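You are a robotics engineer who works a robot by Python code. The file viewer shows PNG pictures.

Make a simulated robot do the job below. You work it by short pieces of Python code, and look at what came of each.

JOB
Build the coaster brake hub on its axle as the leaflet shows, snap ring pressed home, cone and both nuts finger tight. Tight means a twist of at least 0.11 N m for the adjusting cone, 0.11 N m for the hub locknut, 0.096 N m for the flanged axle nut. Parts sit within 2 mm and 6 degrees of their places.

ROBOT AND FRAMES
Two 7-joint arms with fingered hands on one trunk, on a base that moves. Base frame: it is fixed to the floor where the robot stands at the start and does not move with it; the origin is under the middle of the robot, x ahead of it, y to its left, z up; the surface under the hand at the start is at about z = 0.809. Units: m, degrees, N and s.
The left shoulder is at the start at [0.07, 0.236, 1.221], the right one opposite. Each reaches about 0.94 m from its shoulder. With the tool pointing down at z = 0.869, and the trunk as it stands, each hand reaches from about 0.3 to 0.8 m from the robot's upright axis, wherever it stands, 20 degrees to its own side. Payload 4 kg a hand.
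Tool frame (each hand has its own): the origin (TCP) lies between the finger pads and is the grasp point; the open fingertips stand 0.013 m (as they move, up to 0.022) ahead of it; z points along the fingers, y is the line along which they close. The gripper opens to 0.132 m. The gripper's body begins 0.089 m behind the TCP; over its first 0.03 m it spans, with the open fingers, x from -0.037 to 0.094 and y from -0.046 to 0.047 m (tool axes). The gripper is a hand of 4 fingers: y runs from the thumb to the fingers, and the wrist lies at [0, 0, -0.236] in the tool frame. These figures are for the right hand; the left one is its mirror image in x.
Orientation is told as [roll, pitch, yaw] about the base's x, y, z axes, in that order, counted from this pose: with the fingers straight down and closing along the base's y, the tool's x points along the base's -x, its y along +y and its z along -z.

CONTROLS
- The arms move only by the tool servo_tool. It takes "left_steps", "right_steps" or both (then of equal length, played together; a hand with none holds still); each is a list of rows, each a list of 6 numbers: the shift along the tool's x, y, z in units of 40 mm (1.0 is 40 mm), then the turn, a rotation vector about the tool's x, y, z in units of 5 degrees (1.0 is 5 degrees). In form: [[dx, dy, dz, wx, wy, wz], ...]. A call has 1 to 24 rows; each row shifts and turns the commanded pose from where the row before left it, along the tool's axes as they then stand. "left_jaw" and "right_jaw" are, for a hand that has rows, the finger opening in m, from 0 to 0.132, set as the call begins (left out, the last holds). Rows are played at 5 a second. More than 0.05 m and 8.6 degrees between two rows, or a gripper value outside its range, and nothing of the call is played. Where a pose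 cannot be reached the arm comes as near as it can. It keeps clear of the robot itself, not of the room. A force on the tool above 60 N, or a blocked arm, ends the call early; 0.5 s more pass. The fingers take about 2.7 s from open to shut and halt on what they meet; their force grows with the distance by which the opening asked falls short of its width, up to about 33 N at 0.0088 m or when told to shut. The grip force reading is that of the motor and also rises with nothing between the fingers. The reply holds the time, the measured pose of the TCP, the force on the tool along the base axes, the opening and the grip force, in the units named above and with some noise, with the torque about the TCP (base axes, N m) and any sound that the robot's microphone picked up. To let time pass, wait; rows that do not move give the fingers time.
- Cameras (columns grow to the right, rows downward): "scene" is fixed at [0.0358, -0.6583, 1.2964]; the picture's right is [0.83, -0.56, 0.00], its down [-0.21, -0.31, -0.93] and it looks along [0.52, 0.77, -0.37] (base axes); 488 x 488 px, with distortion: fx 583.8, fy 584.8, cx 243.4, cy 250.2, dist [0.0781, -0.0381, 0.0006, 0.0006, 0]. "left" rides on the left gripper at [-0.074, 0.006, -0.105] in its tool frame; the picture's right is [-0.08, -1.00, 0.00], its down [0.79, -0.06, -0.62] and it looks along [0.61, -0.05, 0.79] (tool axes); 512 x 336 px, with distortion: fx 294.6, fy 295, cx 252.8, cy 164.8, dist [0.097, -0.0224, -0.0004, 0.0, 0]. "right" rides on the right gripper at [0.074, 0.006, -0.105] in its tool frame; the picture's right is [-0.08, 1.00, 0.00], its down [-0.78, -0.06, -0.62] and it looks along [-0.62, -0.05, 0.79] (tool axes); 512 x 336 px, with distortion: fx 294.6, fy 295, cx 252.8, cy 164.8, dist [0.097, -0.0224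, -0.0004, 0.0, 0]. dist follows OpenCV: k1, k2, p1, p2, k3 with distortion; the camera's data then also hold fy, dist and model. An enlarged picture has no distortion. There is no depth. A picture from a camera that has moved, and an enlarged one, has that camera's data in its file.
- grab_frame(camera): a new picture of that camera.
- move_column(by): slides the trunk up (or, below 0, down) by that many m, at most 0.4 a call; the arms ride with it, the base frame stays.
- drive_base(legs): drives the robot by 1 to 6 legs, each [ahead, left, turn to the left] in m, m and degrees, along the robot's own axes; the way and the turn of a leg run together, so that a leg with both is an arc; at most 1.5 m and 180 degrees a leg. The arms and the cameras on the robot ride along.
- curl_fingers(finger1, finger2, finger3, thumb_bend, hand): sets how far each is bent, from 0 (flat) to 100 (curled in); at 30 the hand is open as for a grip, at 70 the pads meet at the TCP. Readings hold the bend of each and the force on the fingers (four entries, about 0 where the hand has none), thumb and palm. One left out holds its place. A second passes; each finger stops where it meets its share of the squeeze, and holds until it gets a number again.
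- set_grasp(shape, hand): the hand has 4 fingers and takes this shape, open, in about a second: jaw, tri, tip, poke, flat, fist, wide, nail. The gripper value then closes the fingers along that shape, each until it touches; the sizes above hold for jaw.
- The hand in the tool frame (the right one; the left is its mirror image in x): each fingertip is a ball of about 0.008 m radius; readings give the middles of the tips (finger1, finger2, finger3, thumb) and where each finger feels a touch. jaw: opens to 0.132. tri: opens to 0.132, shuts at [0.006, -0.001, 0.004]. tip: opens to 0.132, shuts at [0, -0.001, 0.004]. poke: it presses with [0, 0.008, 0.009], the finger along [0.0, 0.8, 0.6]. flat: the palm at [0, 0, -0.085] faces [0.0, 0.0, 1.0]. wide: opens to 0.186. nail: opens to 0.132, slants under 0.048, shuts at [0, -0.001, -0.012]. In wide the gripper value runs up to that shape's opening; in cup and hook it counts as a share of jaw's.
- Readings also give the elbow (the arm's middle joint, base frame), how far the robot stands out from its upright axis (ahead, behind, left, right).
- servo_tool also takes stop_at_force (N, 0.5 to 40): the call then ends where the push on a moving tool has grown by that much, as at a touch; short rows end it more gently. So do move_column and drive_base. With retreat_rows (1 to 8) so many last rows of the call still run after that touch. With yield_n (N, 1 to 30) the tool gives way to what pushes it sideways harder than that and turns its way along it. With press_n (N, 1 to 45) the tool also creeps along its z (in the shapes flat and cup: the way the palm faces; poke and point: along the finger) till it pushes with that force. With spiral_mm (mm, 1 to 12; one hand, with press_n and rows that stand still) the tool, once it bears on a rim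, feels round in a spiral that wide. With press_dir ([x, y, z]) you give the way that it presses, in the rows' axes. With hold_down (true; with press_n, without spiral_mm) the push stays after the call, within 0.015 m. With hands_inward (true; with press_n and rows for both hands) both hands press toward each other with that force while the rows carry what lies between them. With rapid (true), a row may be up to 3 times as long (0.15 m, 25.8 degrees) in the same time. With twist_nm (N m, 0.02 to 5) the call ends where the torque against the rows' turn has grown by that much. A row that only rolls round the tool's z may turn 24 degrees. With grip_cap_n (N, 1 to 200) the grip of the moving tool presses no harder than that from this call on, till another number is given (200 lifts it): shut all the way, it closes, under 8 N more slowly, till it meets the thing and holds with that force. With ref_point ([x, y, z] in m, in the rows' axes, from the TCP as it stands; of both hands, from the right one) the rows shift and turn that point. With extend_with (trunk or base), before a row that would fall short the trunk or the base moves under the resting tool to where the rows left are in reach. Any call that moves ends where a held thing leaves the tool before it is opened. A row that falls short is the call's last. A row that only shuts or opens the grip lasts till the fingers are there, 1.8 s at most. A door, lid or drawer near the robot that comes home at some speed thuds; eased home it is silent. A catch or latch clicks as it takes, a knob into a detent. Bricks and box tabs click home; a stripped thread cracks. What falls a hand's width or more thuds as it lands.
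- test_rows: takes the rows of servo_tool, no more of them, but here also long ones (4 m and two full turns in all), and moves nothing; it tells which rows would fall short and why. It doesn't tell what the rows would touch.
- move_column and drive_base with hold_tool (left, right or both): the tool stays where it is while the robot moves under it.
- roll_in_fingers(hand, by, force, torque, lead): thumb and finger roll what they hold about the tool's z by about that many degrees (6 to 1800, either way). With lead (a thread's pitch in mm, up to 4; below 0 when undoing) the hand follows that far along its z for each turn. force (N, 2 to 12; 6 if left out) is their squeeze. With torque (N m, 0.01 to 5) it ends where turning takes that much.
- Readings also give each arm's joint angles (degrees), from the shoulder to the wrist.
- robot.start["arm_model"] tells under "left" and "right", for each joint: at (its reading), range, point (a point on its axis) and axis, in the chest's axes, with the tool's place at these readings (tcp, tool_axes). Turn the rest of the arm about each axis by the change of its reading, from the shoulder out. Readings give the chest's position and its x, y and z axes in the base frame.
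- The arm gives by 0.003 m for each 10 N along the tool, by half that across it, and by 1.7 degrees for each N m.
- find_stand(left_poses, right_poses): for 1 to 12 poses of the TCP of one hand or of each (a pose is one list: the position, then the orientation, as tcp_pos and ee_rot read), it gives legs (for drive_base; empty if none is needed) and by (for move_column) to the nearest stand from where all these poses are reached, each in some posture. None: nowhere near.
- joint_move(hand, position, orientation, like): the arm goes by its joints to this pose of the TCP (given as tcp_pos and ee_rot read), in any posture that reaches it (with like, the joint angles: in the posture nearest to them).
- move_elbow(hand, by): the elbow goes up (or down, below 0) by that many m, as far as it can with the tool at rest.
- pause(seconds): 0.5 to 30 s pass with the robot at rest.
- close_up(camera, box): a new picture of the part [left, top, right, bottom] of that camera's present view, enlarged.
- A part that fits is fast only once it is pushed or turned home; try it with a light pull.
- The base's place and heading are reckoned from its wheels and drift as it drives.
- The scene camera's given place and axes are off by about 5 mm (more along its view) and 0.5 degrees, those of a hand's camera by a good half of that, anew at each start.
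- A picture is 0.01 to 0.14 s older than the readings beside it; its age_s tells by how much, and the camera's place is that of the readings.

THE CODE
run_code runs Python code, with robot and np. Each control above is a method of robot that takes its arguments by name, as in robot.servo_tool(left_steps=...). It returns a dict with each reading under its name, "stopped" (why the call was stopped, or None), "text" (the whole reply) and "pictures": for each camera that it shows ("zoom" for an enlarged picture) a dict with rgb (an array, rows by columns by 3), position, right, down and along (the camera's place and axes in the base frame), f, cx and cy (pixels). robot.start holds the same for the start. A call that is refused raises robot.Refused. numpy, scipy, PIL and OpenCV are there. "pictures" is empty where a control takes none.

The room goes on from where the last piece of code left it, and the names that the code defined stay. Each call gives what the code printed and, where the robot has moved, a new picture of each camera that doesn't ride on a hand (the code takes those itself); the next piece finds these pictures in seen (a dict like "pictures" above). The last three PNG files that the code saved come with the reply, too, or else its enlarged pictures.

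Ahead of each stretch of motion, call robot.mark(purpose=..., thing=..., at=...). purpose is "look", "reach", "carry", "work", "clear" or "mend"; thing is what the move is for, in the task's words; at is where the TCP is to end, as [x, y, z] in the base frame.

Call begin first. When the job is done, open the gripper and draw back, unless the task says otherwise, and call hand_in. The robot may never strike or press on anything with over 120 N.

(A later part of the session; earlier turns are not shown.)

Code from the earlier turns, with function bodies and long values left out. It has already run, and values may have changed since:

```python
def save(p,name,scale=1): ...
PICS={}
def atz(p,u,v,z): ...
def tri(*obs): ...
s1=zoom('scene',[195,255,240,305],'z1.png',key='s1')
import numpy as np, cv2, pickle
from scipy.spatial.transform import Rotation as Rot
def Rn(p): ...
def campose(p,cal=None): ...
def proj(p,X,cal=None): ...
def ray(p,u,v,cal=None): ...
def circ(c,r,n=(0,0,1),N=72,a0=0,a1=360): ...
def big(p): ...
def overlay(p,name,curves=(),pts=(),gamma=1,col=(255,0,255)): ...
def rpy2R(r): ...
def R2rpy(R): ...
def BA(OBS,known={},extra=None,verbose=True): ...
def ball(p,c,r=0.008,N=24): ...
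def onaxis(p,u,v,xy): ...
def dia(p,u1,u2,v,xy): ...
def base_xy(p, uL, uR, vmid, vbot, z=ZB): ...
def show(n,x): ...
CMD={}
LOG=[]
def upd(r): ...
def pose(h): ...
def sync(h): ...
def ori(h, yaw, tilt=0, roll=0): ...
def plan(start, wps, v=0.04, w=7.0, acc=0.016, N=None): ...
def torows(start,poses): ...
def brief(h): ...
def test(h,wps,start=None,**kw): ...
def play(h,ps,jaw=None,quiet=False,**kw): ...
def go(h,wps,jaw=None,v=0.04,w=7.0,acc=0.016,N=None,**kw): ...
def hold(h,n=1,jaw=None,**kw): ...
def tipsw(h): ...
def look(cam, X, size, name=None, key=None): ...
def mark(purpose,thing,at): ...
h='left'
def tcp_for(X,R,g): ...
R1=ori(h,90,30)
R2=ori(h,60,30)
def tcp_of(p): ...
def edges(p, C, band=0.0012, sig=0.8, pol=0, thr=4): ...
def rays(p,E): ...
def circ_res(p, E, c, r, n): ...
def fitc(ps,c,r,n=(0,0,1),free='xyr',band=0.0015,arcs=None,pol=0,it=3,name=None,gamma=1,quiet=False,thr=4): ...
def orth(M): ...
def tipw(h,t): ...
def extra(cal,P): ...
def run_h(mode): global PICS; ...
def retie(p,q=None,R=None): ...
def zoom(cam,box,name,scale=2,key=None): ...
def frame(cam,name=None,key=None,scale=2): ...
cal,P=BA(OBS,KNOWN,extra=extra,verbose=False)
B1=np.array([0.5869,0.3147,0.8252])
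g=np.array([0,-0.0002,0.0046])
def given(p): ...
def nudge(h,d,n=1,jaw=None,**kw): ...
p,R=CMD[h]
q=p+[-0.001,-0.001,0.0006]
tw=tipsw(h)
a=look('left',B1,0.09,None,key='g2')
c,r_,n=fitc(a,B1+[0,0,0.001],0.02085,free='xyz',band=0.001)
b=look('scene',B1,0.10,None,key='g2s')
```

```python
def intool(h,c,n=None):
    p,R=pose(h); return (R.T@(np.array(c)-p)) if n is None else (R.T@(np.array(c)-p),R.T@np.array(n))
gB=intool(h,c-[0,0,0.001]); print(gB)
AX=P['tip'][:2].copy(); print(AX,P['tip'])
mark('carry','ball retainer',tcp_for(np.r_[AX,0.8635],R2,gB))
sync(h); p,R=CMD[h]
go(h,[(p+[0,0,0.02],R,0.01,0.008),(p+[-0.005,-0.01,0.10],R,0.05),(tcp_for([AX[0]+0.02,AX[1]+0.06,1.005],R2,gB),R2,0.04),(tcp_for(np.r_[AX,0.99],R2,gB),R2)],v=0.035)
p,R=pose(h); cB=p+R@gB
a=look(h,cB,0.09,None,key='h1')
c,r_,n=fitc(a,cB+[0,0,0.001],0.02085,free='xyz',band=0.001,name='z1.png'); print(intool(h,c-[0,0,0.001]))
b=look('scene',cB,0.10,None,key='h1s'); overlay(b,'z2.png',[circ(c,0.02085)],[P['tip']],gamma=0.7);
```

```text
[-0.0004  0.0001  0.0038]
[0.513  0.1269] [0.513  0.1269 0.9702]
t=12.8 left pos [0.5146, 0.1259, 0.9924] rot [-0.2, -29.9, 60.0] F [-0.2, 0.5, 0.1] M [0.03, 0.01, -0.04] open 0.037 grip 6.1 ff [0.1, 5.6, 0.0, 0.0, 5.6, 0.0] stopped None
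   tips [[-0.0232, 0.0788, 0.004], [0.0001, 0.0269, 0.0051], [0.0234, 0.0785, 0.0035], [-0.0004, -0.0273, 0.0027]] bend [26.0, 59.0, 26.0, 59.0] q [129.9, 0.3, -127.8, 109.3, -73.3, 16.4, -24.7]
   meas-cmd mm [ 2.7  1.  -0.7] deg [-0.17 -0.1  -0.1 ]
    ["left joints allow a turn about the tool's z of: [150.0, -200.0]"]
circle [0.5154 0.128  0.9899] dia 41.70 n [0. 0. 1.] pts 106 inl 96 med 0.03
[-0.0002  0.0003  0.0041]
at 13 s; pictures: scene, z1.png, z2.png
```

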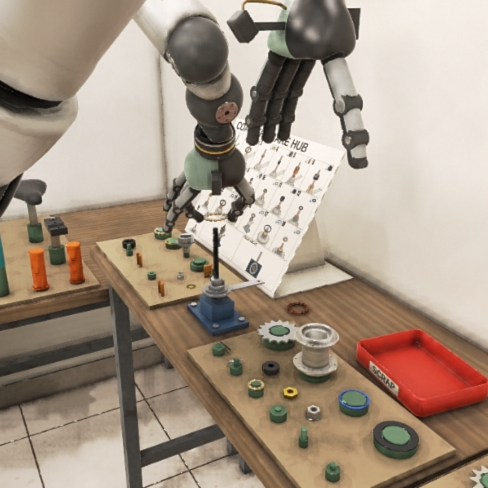

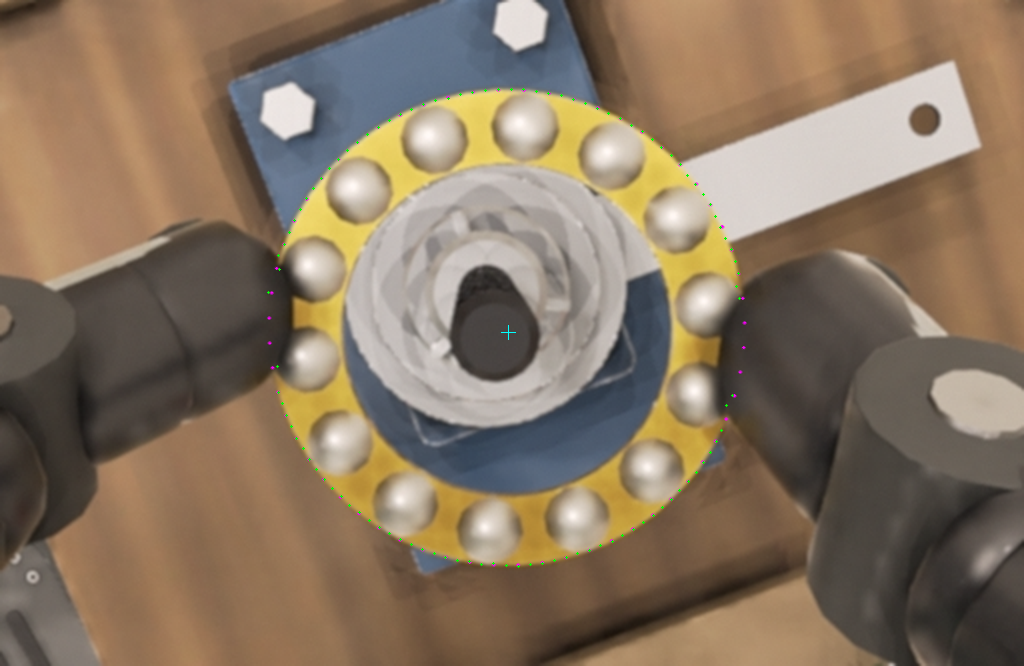

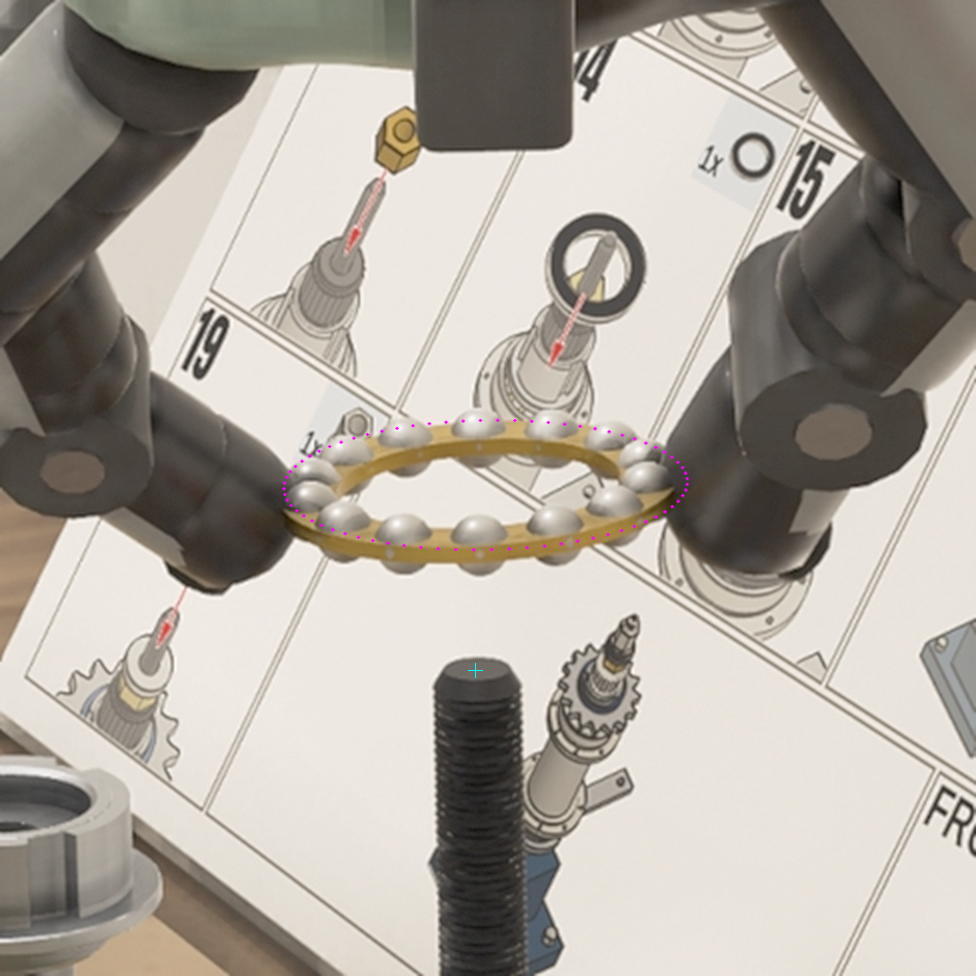

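```python
ct,rt,_=fitc(a,atz(a,496,342,0.9702),0.0036,band=0.0006,arcs=[[(150,330)]],name='z1.png')
print(atz(a,496,342,0.9702))
# tilt from the ball centres in the scene picture
cs,rs,ns=fitc(b,c+[-0.0005,0,-0.002],0.02085,n=(-.03,0.02,1),free='xzab',band=0.0006,arcs=[[(165,315)]],name='z2.png')
print(np.degrees(np.arccos(ns[2])))
s1n=PICS['s1']; print('boss',dia(s1,354,580,455,AX),'ledge',dia(s1,309,628,563,AX),'seat',dia(s1,311,630,632,AX),'disc',dia(s1,192,753,678,AX))
```

```text
circle [0.5138 0.1259 0.9702] dia 7.64 n [0. 0. 1.] pts 43 inl 40 med 0.08
[0.5137 0.1261 0.9702]
circle [0.5136 0.128  0.9889] dia 41.70 n [-0.018 -0.047  0.999] pts 21 inl 19 med 0.07
2.886970791836021
boss (np.float64(0.019902390185944453), array([0.5132, 0.1266, 0.878 ])) ledge (np.float64(0.028198840608582038), array([0.5131, 0.1266, 0.8675])) seat (np.float64(0.02826973702482593), array([0.5131, 0.1266, 0.8608])) disc (np.float64(0.04977478805756203), array([0.513 , 0.1261, 0.8564]))
at 13 s; pictures: z1.png, z2.png
```

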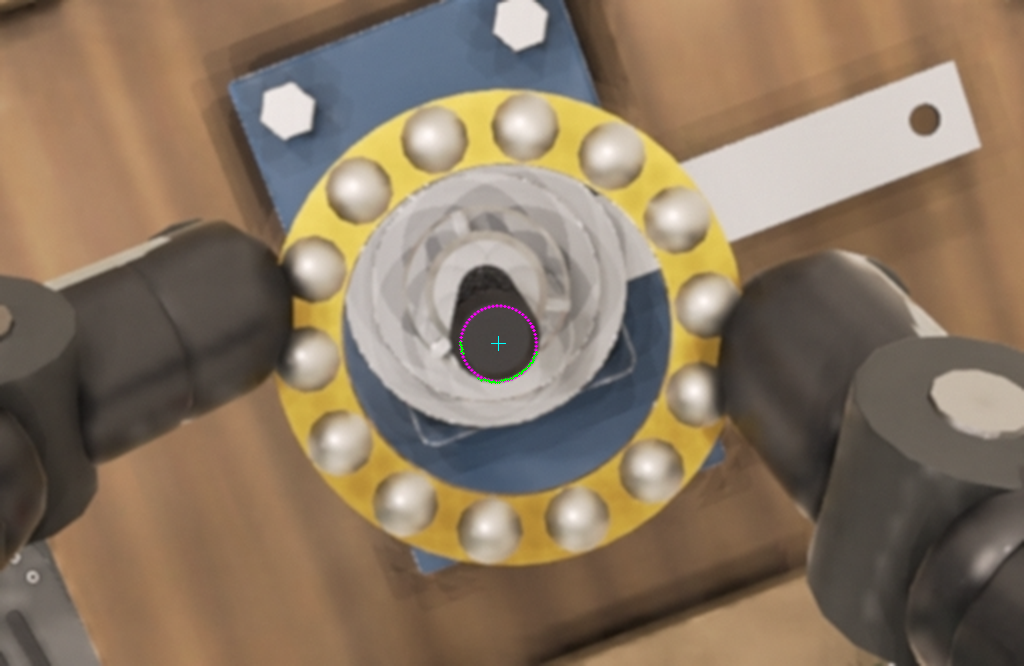

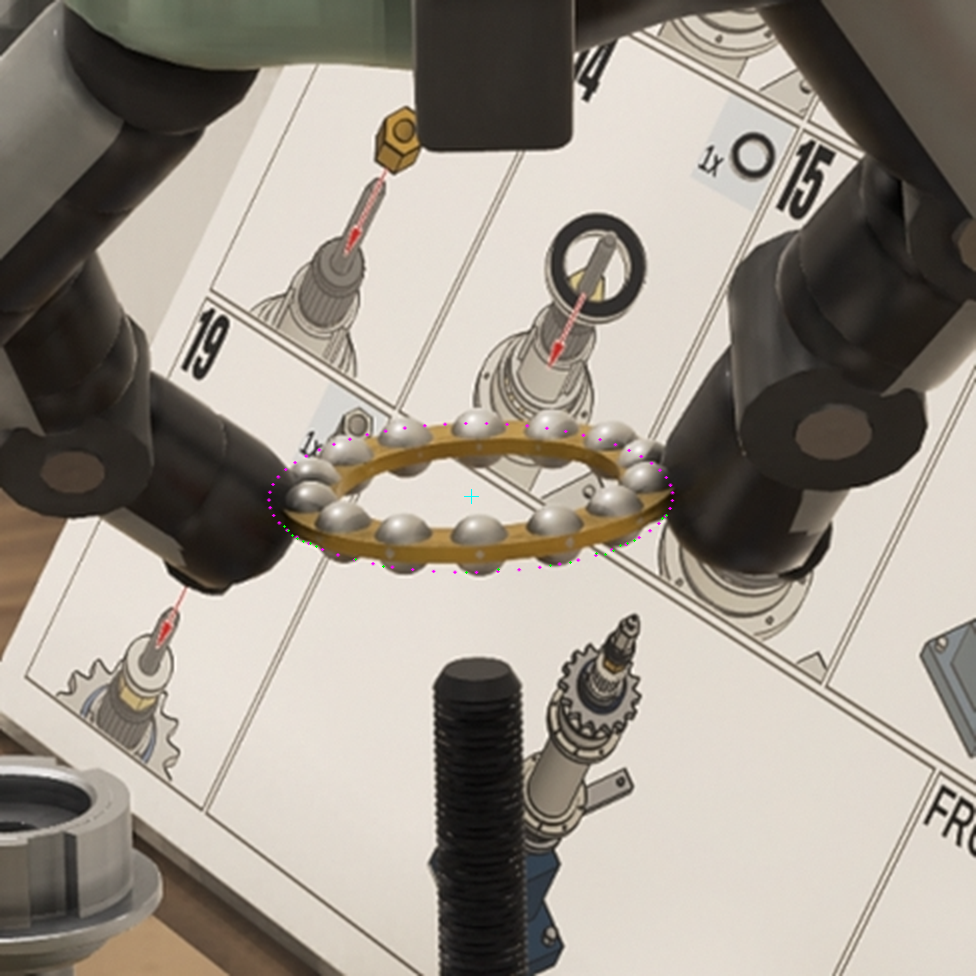

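```python
gB=np.array([-0.0002,0.0003,0.0041])
u=np.cross(R2[:,1],[0,0,1]); R3=Rot.from_rotvec(u*np.radians(2.3)).as_matrix()@R2
sync(h)
go(h,[(tcp_for([0.5138,0.1259,0.96],R3,gB),R3,0.02),(tcp_for([0.5138,0.1259,0.885],R3,gB),R3)],v=0.022)
p,R=pose(h); cB=p+R@gB
a=look(h,cB,0.09,None,key='h2')
c,r_,n=fitc(a,cB+[0,0,0.001],0.02085,free='xyz',band=0.001,name='z1.png'); print(intool(h,c-[0,0,0.001]))
b=look('scene',cB-[0,0,0.01],0.08,None,key='h2s'); overlay(b,'z2.png',[circ(c,0.02085),circ(np.r_[AX,0.8565],0.0249)],[P['tip']],gamma=0.7);
look('scene',cB+[0,0,0.07],0.2,'z3.png');
```

```text
t=14.4 left pos [0.5092, 0.1231, 0.8876] rot [3.0, -30.1, 58.6] F [-0.1, -0.9, -0.8] M [-0.03, 0.02, -0.01] open 0.037 grip 5.5 ff [0.0, 5.5, 0.1, 0.1, 5.5, 0.0] stopped None
   tips [[-0.0232, 0.0788, 0.004], [0.0001, 0.0269, 0.0051], [0.0234, 0.0785, 0.0035], [-0.0004, -0.0273, 0.0027]] bend [26.0, 59.0, 26.0, 59.0] q [117.0, -5.5, -134.2, 103.8, -69.5, 9.2, -21.6]
   meas-cmd mm [-3.9 -0.7 -0.8] deg [0.26 0.19 0.1 ]
    ["left joints allow a turn about the tool's z of: [150.0, -190.0]"]
circle [0.5098 0.1253 0.885 ] dia 41.70 n [0. 0. 1.] pts 85 inl 66 med 0.06
[-0.0001  0.0004  0.0042]
at 14 s; pictures: scene, z1.png, z2.png, z3.png
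```

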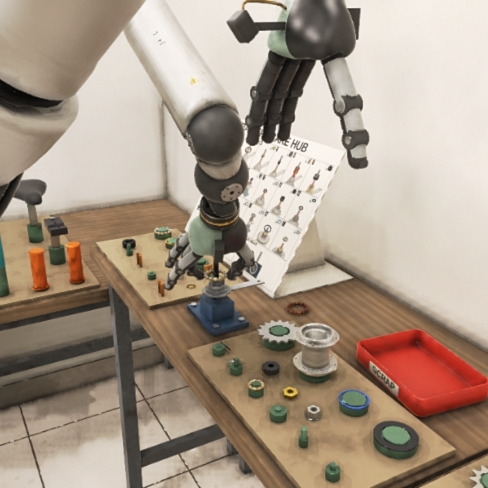

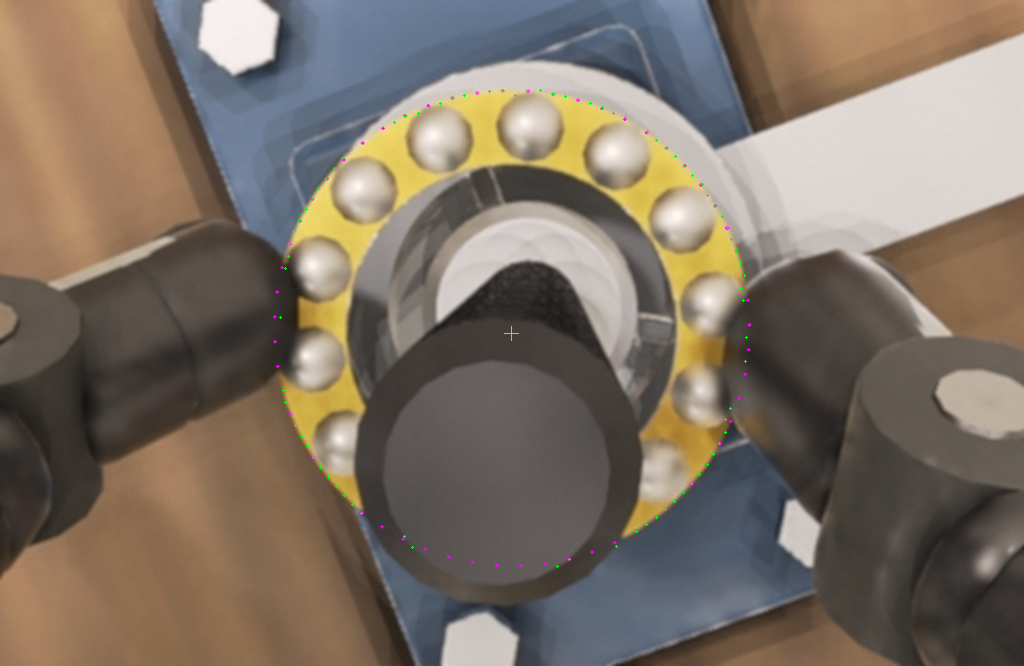

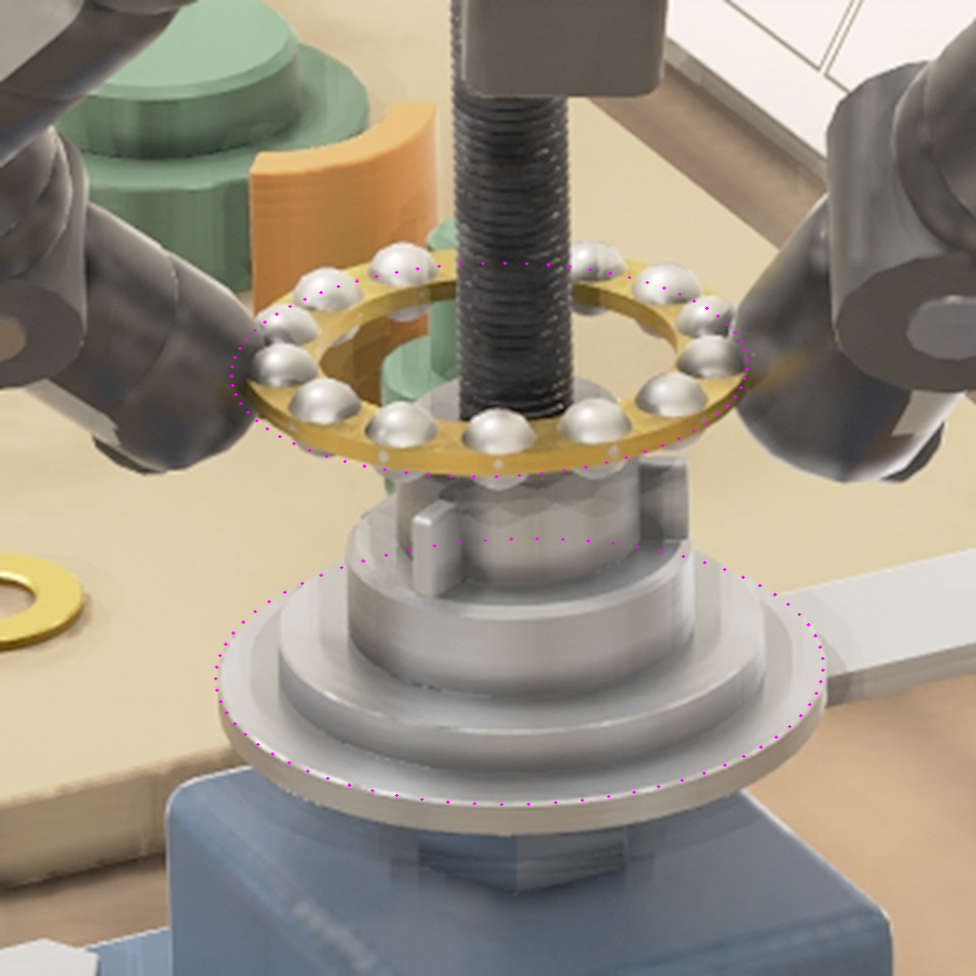

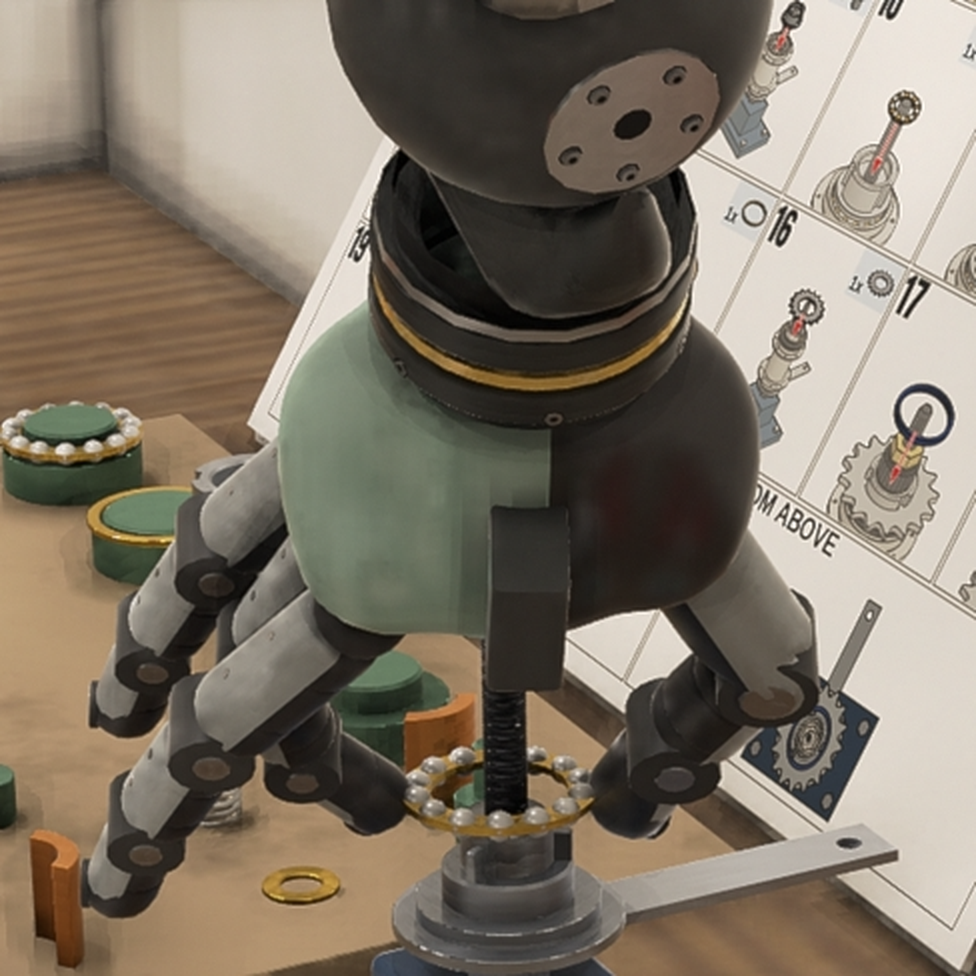

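```python
cb,rb,_=fitc(a,atz(a,529,309,0.878),0.00995,free='xy',band=0.0008,arcs=[[(-40,150)]],name='z1.png')
cd,rd_,_=fitc(a,np.r_[cb[:2],0.8565],0.0249,free='xy',band=0.001,arcs=[[(15,100)]])
ct,_,_=fitc(a,atz(a,497,473,0.9702),0.00365,free='xyr',band=0.0003)
print('ring',c,'offset',(cb-c)*1000)
print(dia(b,246,745,365,c), dia(b,397,640,500,AX))
AM=robot.start['arm_model']
def fk(h,q):
    m=AM[h]; p=np.array(m['tcp']); R=np.array(m['tool_axes']).T
    for i in range(6,-1,-1):
        Q=Rot.from_rotvec(np.array(m['axis'][i])/np.linalg.norm(m['axis'][i])*np.radians(q[i]-m['at'][i])).as_matrix(); o=np.array(m['point'][i])
        p=o+Q@(p-o); R=Q@R
    return p,R
for L in LOG:
    C=np.array(L['chest axes']).T; p,R=fk('left',L['left_joint angles']); p=np.array(L['chest position'])+C@p
    print(L['t'],((np.array(L['left_tcp_pos'])-p)*1000).round(1),np.degrees(Rot.from_matrix(rpy2R(L['left_ee_rot'])@(C@R).T).as_rotvec()).round(2),L['chest position'],L['left_joint angles'])
```

```text
circle [0.5118 0.1261 0.878 ] dia 19.90 n [0. 0. 1.] pts 61 inl 58 med 0.03
circle [0.5118 0.126  0.8565] dia 49.80 n [0. 0. 1.] pts 29 inl 28 med 0.03
circle [0.5118 0.1259 0.9702] dia 6.98 n [0. 0. 1.] pts 119 inl 119 med 0.01
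ring [0.5098 0.1253 0.885 ] offset [ 1.9969  0.8001 -7.0402]
(np.float64(0.04033346260256192), array([0.51  , 0.1246, 0.8854])) (np.float64(0.019807094883474992), array([0.5132, 0.1267, 0.8718]))
0.0 [ 3.7  0.4 -1.9] [-0.07  0.25 -0.  ] [0.0039, 0.0005, 1.2203] [140.1, 30.3, -121.3, 96.8, -83.7, 41.0, -123.2]
0.9 [ 3.9  0.4 -1.9] [-0.11  0.17 -0.08] [0.0039, 0.0005, 1.2203] [140.1, 30.2, -121.3, 96.7, -83.8, 41.1, -123.2]
5.5 [ 2.2  1.7 -0.4] [-0.    0.2  -0.14] [0.0045, -0.0004, 1.2187] [110.3, 14.8, -139.5, 83.3, -76.0, 10.8, -29.7]
6.0 [ 2.1  1.7 -0.5] [-0.01  0.2  -0.04] [0.0045, -0.0004, 1.2187] [110.3, 14.8, -139.5, 83.3, -76.0, 10.8, -29.7]
7.2 [ 4.1 -0.3 -2.1] [0.03 0.11 0.07] [0.0039, 0.0006, 1.2186] [103.7, 12.6, -142.2, 79.1, -71.7, 8.6, -28.2]
7.7 [ 3.4 -0.4 -2.8] [-0.08  0.23  0.07] [0.0038, 0.0005, 1.2186] [103.8, 12.6, -142.2, 79.1, -71.7, 8.6, -28.2]
9.2 [ 2.4 -0.3 -2. ] [-0.01  0.23  0.06] [0.0038, 0.0005, 1.2186] [103.8, 12.6, -142.0, 79.4, -71.8, 8.5, -27.9]
12.8 [ 3.9  1.  -3.2] [ 0.    0.23 -0.06] [0.0042, -0.001, 1.221] [129.9, 0.3, -127.8, 109.3, -73.3, 16.4, -24.7]
14.4 [ 2.   0.8 -2.7] [0.08 0.23 0.17] [0.0044, -0.0012, 1.2215] [117.0, -5.5, -134.2, 103.8, -69.5, 9.2, -21.6]
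at 14 s; pictures: z1.png
```

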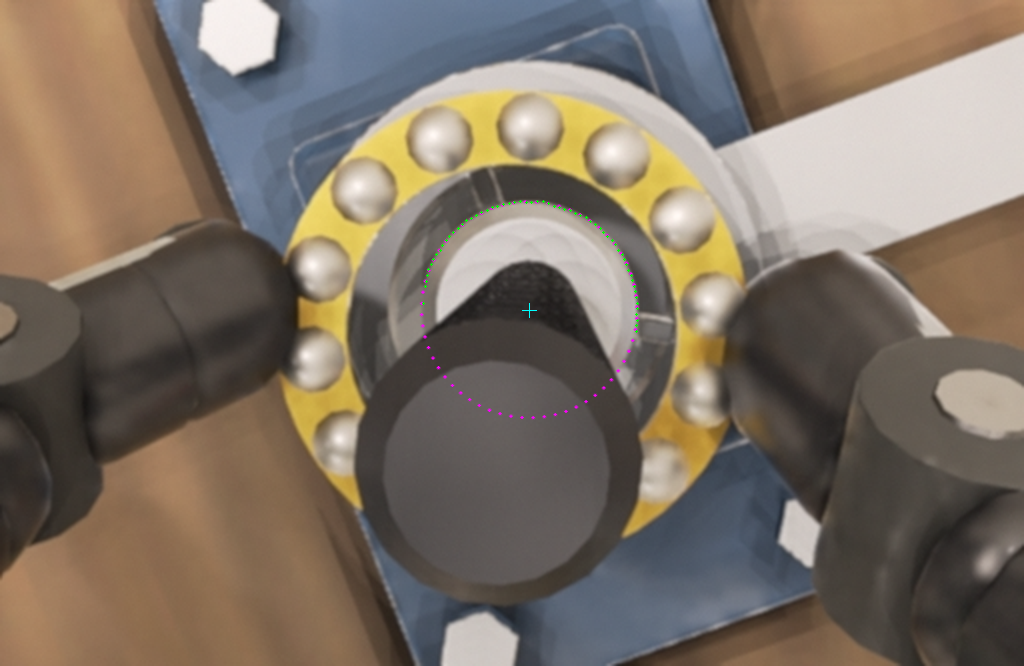

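```python
def gpos(p,X):
    # where a point measured in the reading frame lies in the given-camera frame
    o,R=campose(p); o2,R2_=campose(given(p)); return o2+R2_@(R.T@(np.array(X)-o))
print('axle in given frame',gpos(PICS['h1'],[0.5138,0.1259,0.9702]),gpos(PICS['h2'],[0.5118,0.1259,0.9702]))
sync(h); nudge(h,[0.002,0.0008,-0.005],n=3)
def ringcheck(key):
    p,R=pose(h); cB=p+R@gB
    a=look(h,cB,0.09,None,key=key)
    c,r_,n=fitc(a,cB+[0,0,0.001],0.02085,free='xyz',band=0.001)
    ct,_,_=fitc(a,[0.5125,0.1262,0.9702],0.0035,free='xy',band=0.0015,pol=-1,quiet=True)
    ct,_,_=fitc(a,ct,0.0035,free='xyz',band=0.0003)
    overlay(a,'z1.png',[circ(c,0.02085),circ(ct,0.0035),circ(np.r_[ct[:2],0.878],0.00995)])
    print('offset',(ct-c)[:2]*1000,'given',gpos(a,ct))
    b=look('scene',cB-[0,0,0.01],0.08,None,key=key+'s'); overlay(b,'z2.png',[circ(np.r_[AX,c[2]],0.02085)],gamma=0.7)
    return c,ct
c,ct=ringcheck('h3')
```

```text
axle in given frame [0.5146 0.1249 0.9708] [0.5145 0.1265 0.9703]
t=15.3 left pos [0.5128, 0.1231, 0.8833] rot [2.8, -30.0, 58.6] F [-0.6, -0.8, 0.5] M [0.04, 0.02, 0.0] open 0.037 grip 6.0 ff [0.0, 5.4, 0.1, 0.1, 5.5, 0.0] stopped None
   tips [[-0.0232, 0.0788, 0.004], [0.0001, 0.0269, 0.0051], [0.0234, 0.0785, 0.0035], [-0.0004, -0.0273, 0.0027]] bend [26.0, 59.0, 26.0, 59.0] q [116.4, -5.4, -134.7, 103.2, -69.2, 8.7, -21.9]
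   meas-cmd mm [ 1.6 -0.8  0.7] deg [-0.18 -0.1  -0.1 ]
    ["left joints allow a turn about the tool's z of: [150.0, -190.0]"]
circle [0.5134 0.1253 0.8809] dia 41.70 n [0. 0. 1.] pts 77 inl 63 med 0.05
circle [0.5131 0.1247 0.9703] dia 7.00 n [0. 0. 1.] pts 88 inl 88 med 0.01
offset [-0.3263 -0.55  ] given [0.514  0.1267 0.9716]
at 15 s; pictures: scene, z1.png, z2.png
```

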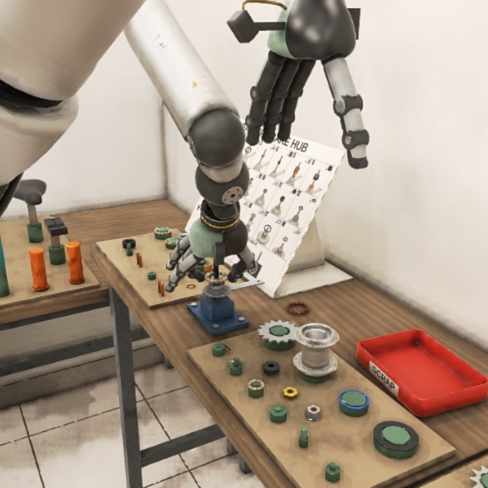

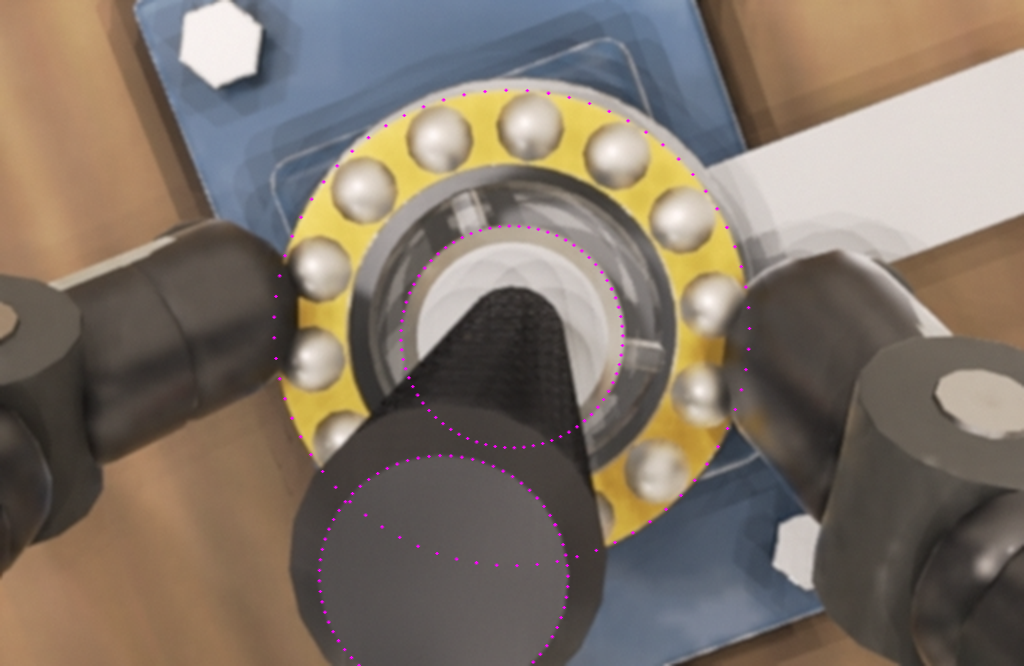

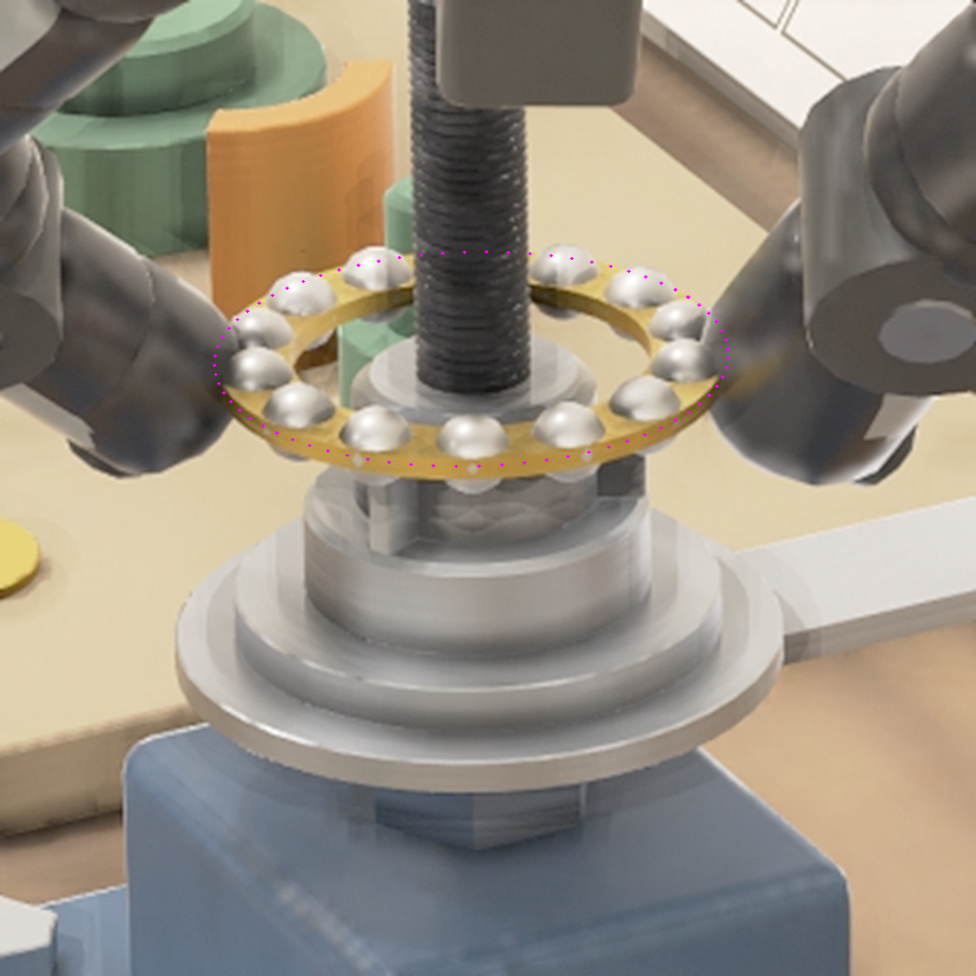

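```python
p,R=CMD[h]
go(h,[(p+[-0.0003,-0.0005,-0.002],R,0.001),(p+[-0.0003,-0.0005,-0.0138],R)],v=0.003,stop_at_force=3)
b=look('scene',np.r_[AX,0.866],0.08,'z2.png'); a=look(h,np.r_[AX,0.866],0.09,'z1.png')
```

```text
t=16.7 left pos [0.5124, 0.1235, 0.8685] rot [2.9, -30.0, 58.6] F [-0.8, -0.4, 0.6] M [0.0, -0.02, 0.01] open 0.037 grip 6.3 ff [0.0, 5.6, 0.0, 0.0, 5.6, 0.0] stopped None
   tips [[-0.0232, 0.0788, 0.004], [0.0001, 0.0269, 0.0051], [0.0234, 0.0785, 0.0035], [-0.0004, -0.0273, 0.0027]] bend [26.0, 59.0, 26.0, 59.0] q [114.5, -6.1, -135.5, 102.1, -68.8, 7.6, -21.6]
   meas-cmd mm [ 1.5  0.1 -0.3] deg [-0.13 -0.02 -0.05]
    ["left joints allow a turn about the tool's z of: [150.0, -190.0]"]
at 17 s; pictures: scene, z2.png, z1.png
```

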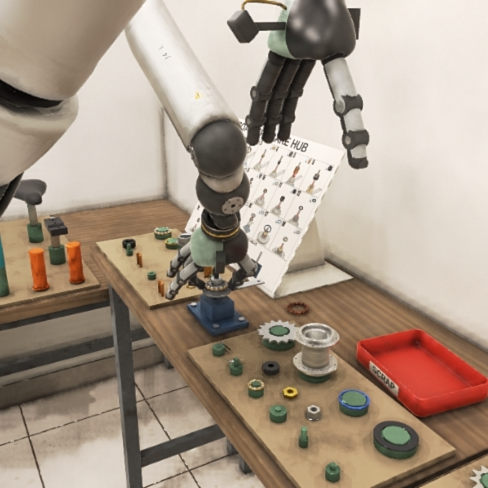

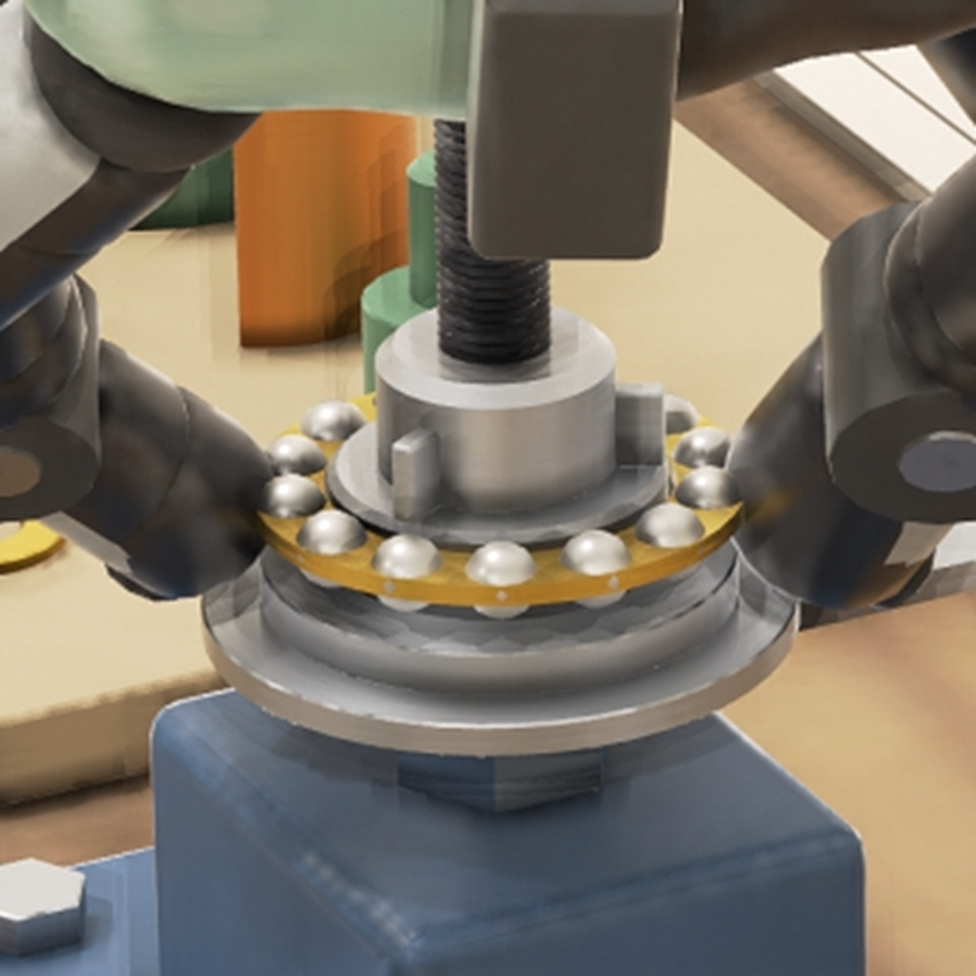

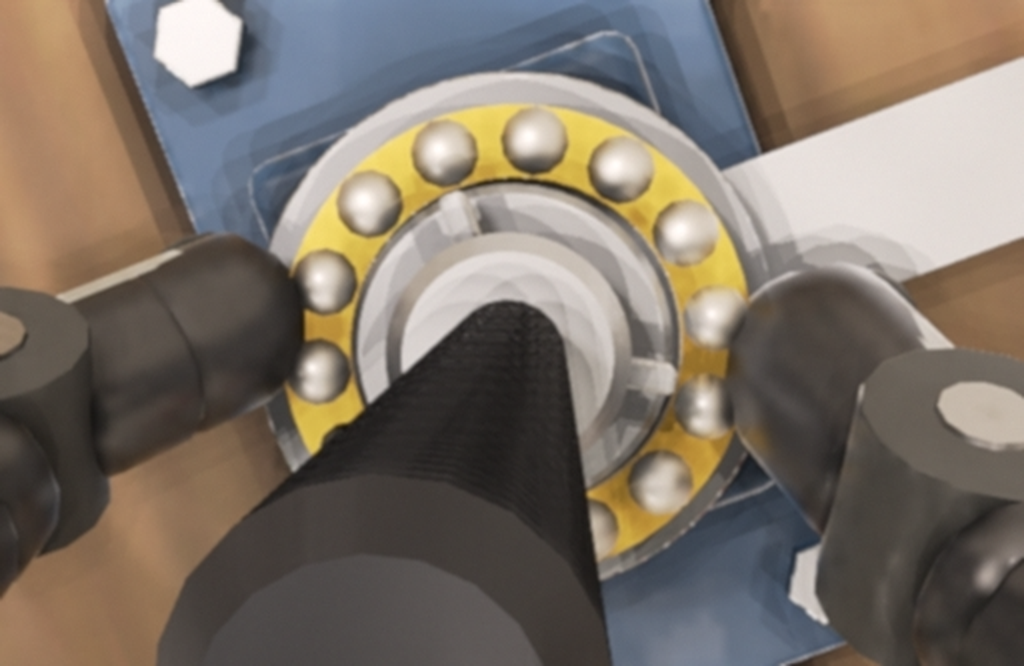

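```python
W3=P['brass'].copy(); print(W3)
Rw=ori(h,60,0)
mark('clear','ball retainer',[0.517,0.16,1.0])
hold(h,2,jaw=0.052)
p,R=CMD[h]
go(h,[(p+[0,0,0.125],R,0.03),([0.524,0.22,0.985],Rw)],v=0.035)
b=look('scene',np.r_[AX,0.866],0.08,'z2.png')
```

```text
[0.5283 0.2472 0.8115]
t=18.2 left pos [0.5124, 0.1235, 0.8687] rot [2.9, -29.9, 58.6] F [-0.3, -0.2, 0.4] M [0.03, 0.0, 0.0] open 0.0512 grip 0.0 ff [0.0, 0.0, 0.1, 0.0, 0.1, 0.1] stopped None
   tips [[-0.0225, 0.1003, -0.0116], [0.0004, 0.0336, 0.0056], [0.0232, 0.1007, -0.0109], [0.0, -0.0343, 0.0042]] bend [3.0, 54.0, 3.0, 54.0] q [114.5, -6.1, -135.5, 102.1, -68.8, 7.6, -21.6]
   meas-cmd mm [ 1.5  0.1 -0.1] deg [-0.22  0.03 -0.05]
    ["left joints allow a turn about the tool's z of: [150.0, -190.0]"]
t=21.4 left pos [0.5246, 0.2184, 0.9858] rot [-0.1, -0.2, 60.0] F [0.2, 0.1, 0.6] M [0.01, 0.04, 0.02] open 0.0512 grip 0.0 ff [0.1, 0.0, 0.0, 0.0, 0.0, 0.1] stopped None
   tips [[-0.0233, 0.102, -0.0116], [0.0004, 0.0336, 0.0056], [0.0233, 0.1012, -0.0119], [0.0, -0.0343, 0.0042]] bend [2.0, 54.0, 2.0, 54.0] q [126.6, 34.8, -128.2, 106.6, -66.8, 23.5, -53.3]
   meas-cmd mm [ 0.6 -1.6  0.8] deg [ 0.12 -0.19 -0.  ]
    ["left joints allow a turn about the tool's z of: [120.0, -230.0]"]
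at 21 s; pictures: scene, z2.png
```

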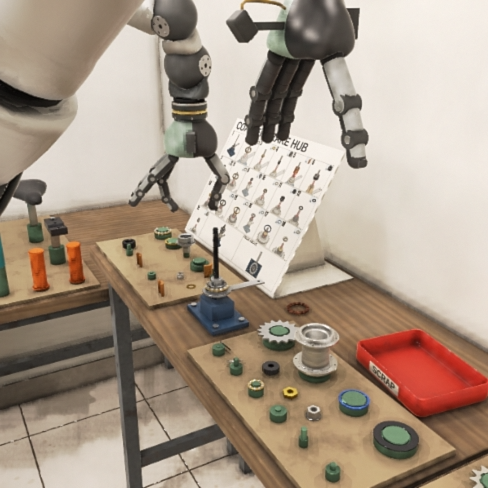

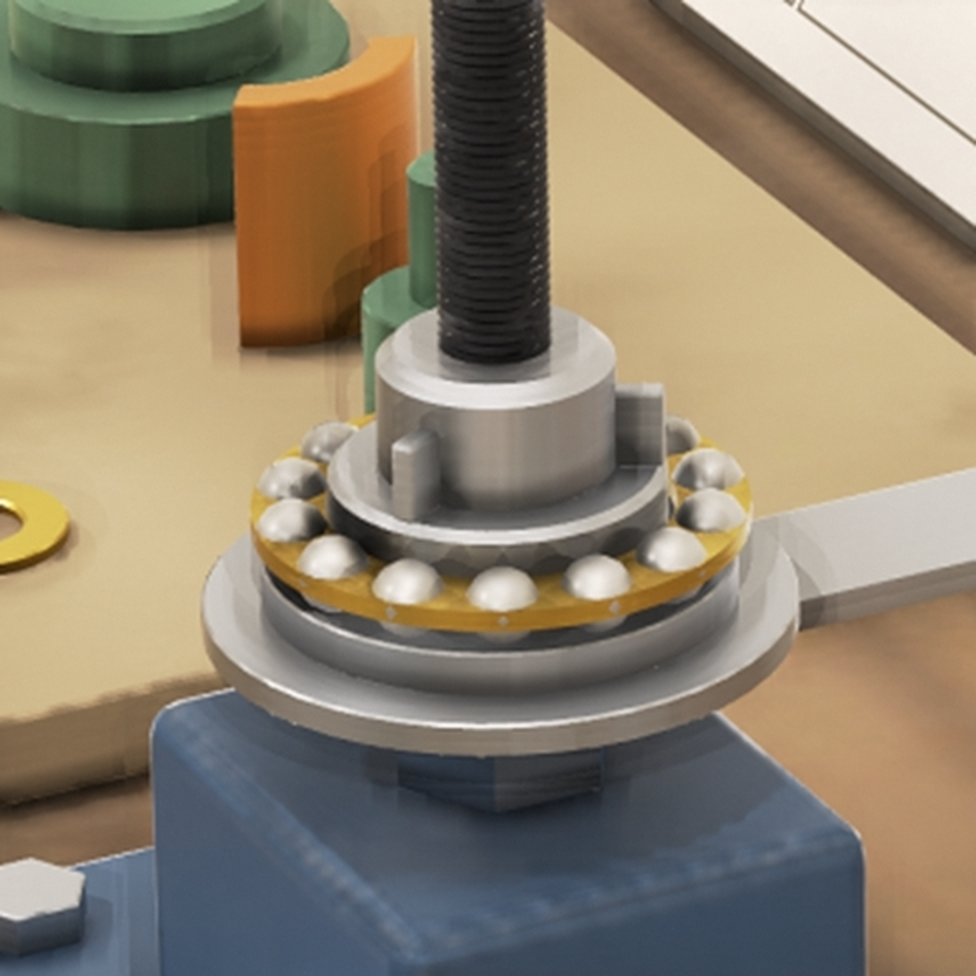

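```python
mark('reach','brass washer',[W3[0],W3[1],0.812])
upd(robot.set_grasp(shape='nail',hand=h))
go(h,[([W3[0],W3[1],0.90],Rw,0.05),([W3[0],W3[1],0.838],Rw)],jaw=0.029,v=0.02,N=11)
tw=tipsw(h); print('pinch mid',(tw[1]+tw[3])/2)
a=look(h,W3+[0,0,0.015],0.09,None,key='w1'); overlay(a,'z1.png',[ball(a,tw[1],0.008,48),ball(a,tw[3],0.009,48)],list(tw)+[W3],gamma=0.7)
b=look('scene',W3+[0,0,0.03],0.11,None,key='w1s'); overlay(b,'z2.png',[ball(b,tw[1],0.008,48),ball(b,tw[3],0.009,48)],list(tw),gamma=0.7);
```

```text
t=25.0 left pos [0.5288, 0.2472, 0.838] rot [-0.1, -0.2, 60.0] F [0.1, -0.1, 1.1] M [-0.02, -0.01, -0.01] open 0.0304 grip 0.1 ff [0.0, 0.1, 0.0, 0.0, 0.0, 0.0] stopped None
   tips [[-0.0233, 0.102, -0.0116], [0.0, 0.0231, -0.0105], [0.0233, 0.1012, -0.0119], [-0.0002, -0.0242, -0.0128]] bend [2.0, 66.0, 2.0, 50.0] q [106.5, 38.2, -127.5, 101.1, -61.0, 7.4, -59.4]
   meas-cmd mm [0.5 0.  0. ] deg [ 0.12 -0.19 -0.  ]
    ["left joints allow a turn about the tool's z of: [120.0, -240.0]"]
pinch mid [0.5293 0.247  0.8497]
at 25 s; pictures: scene, z1.png, z2.png
```

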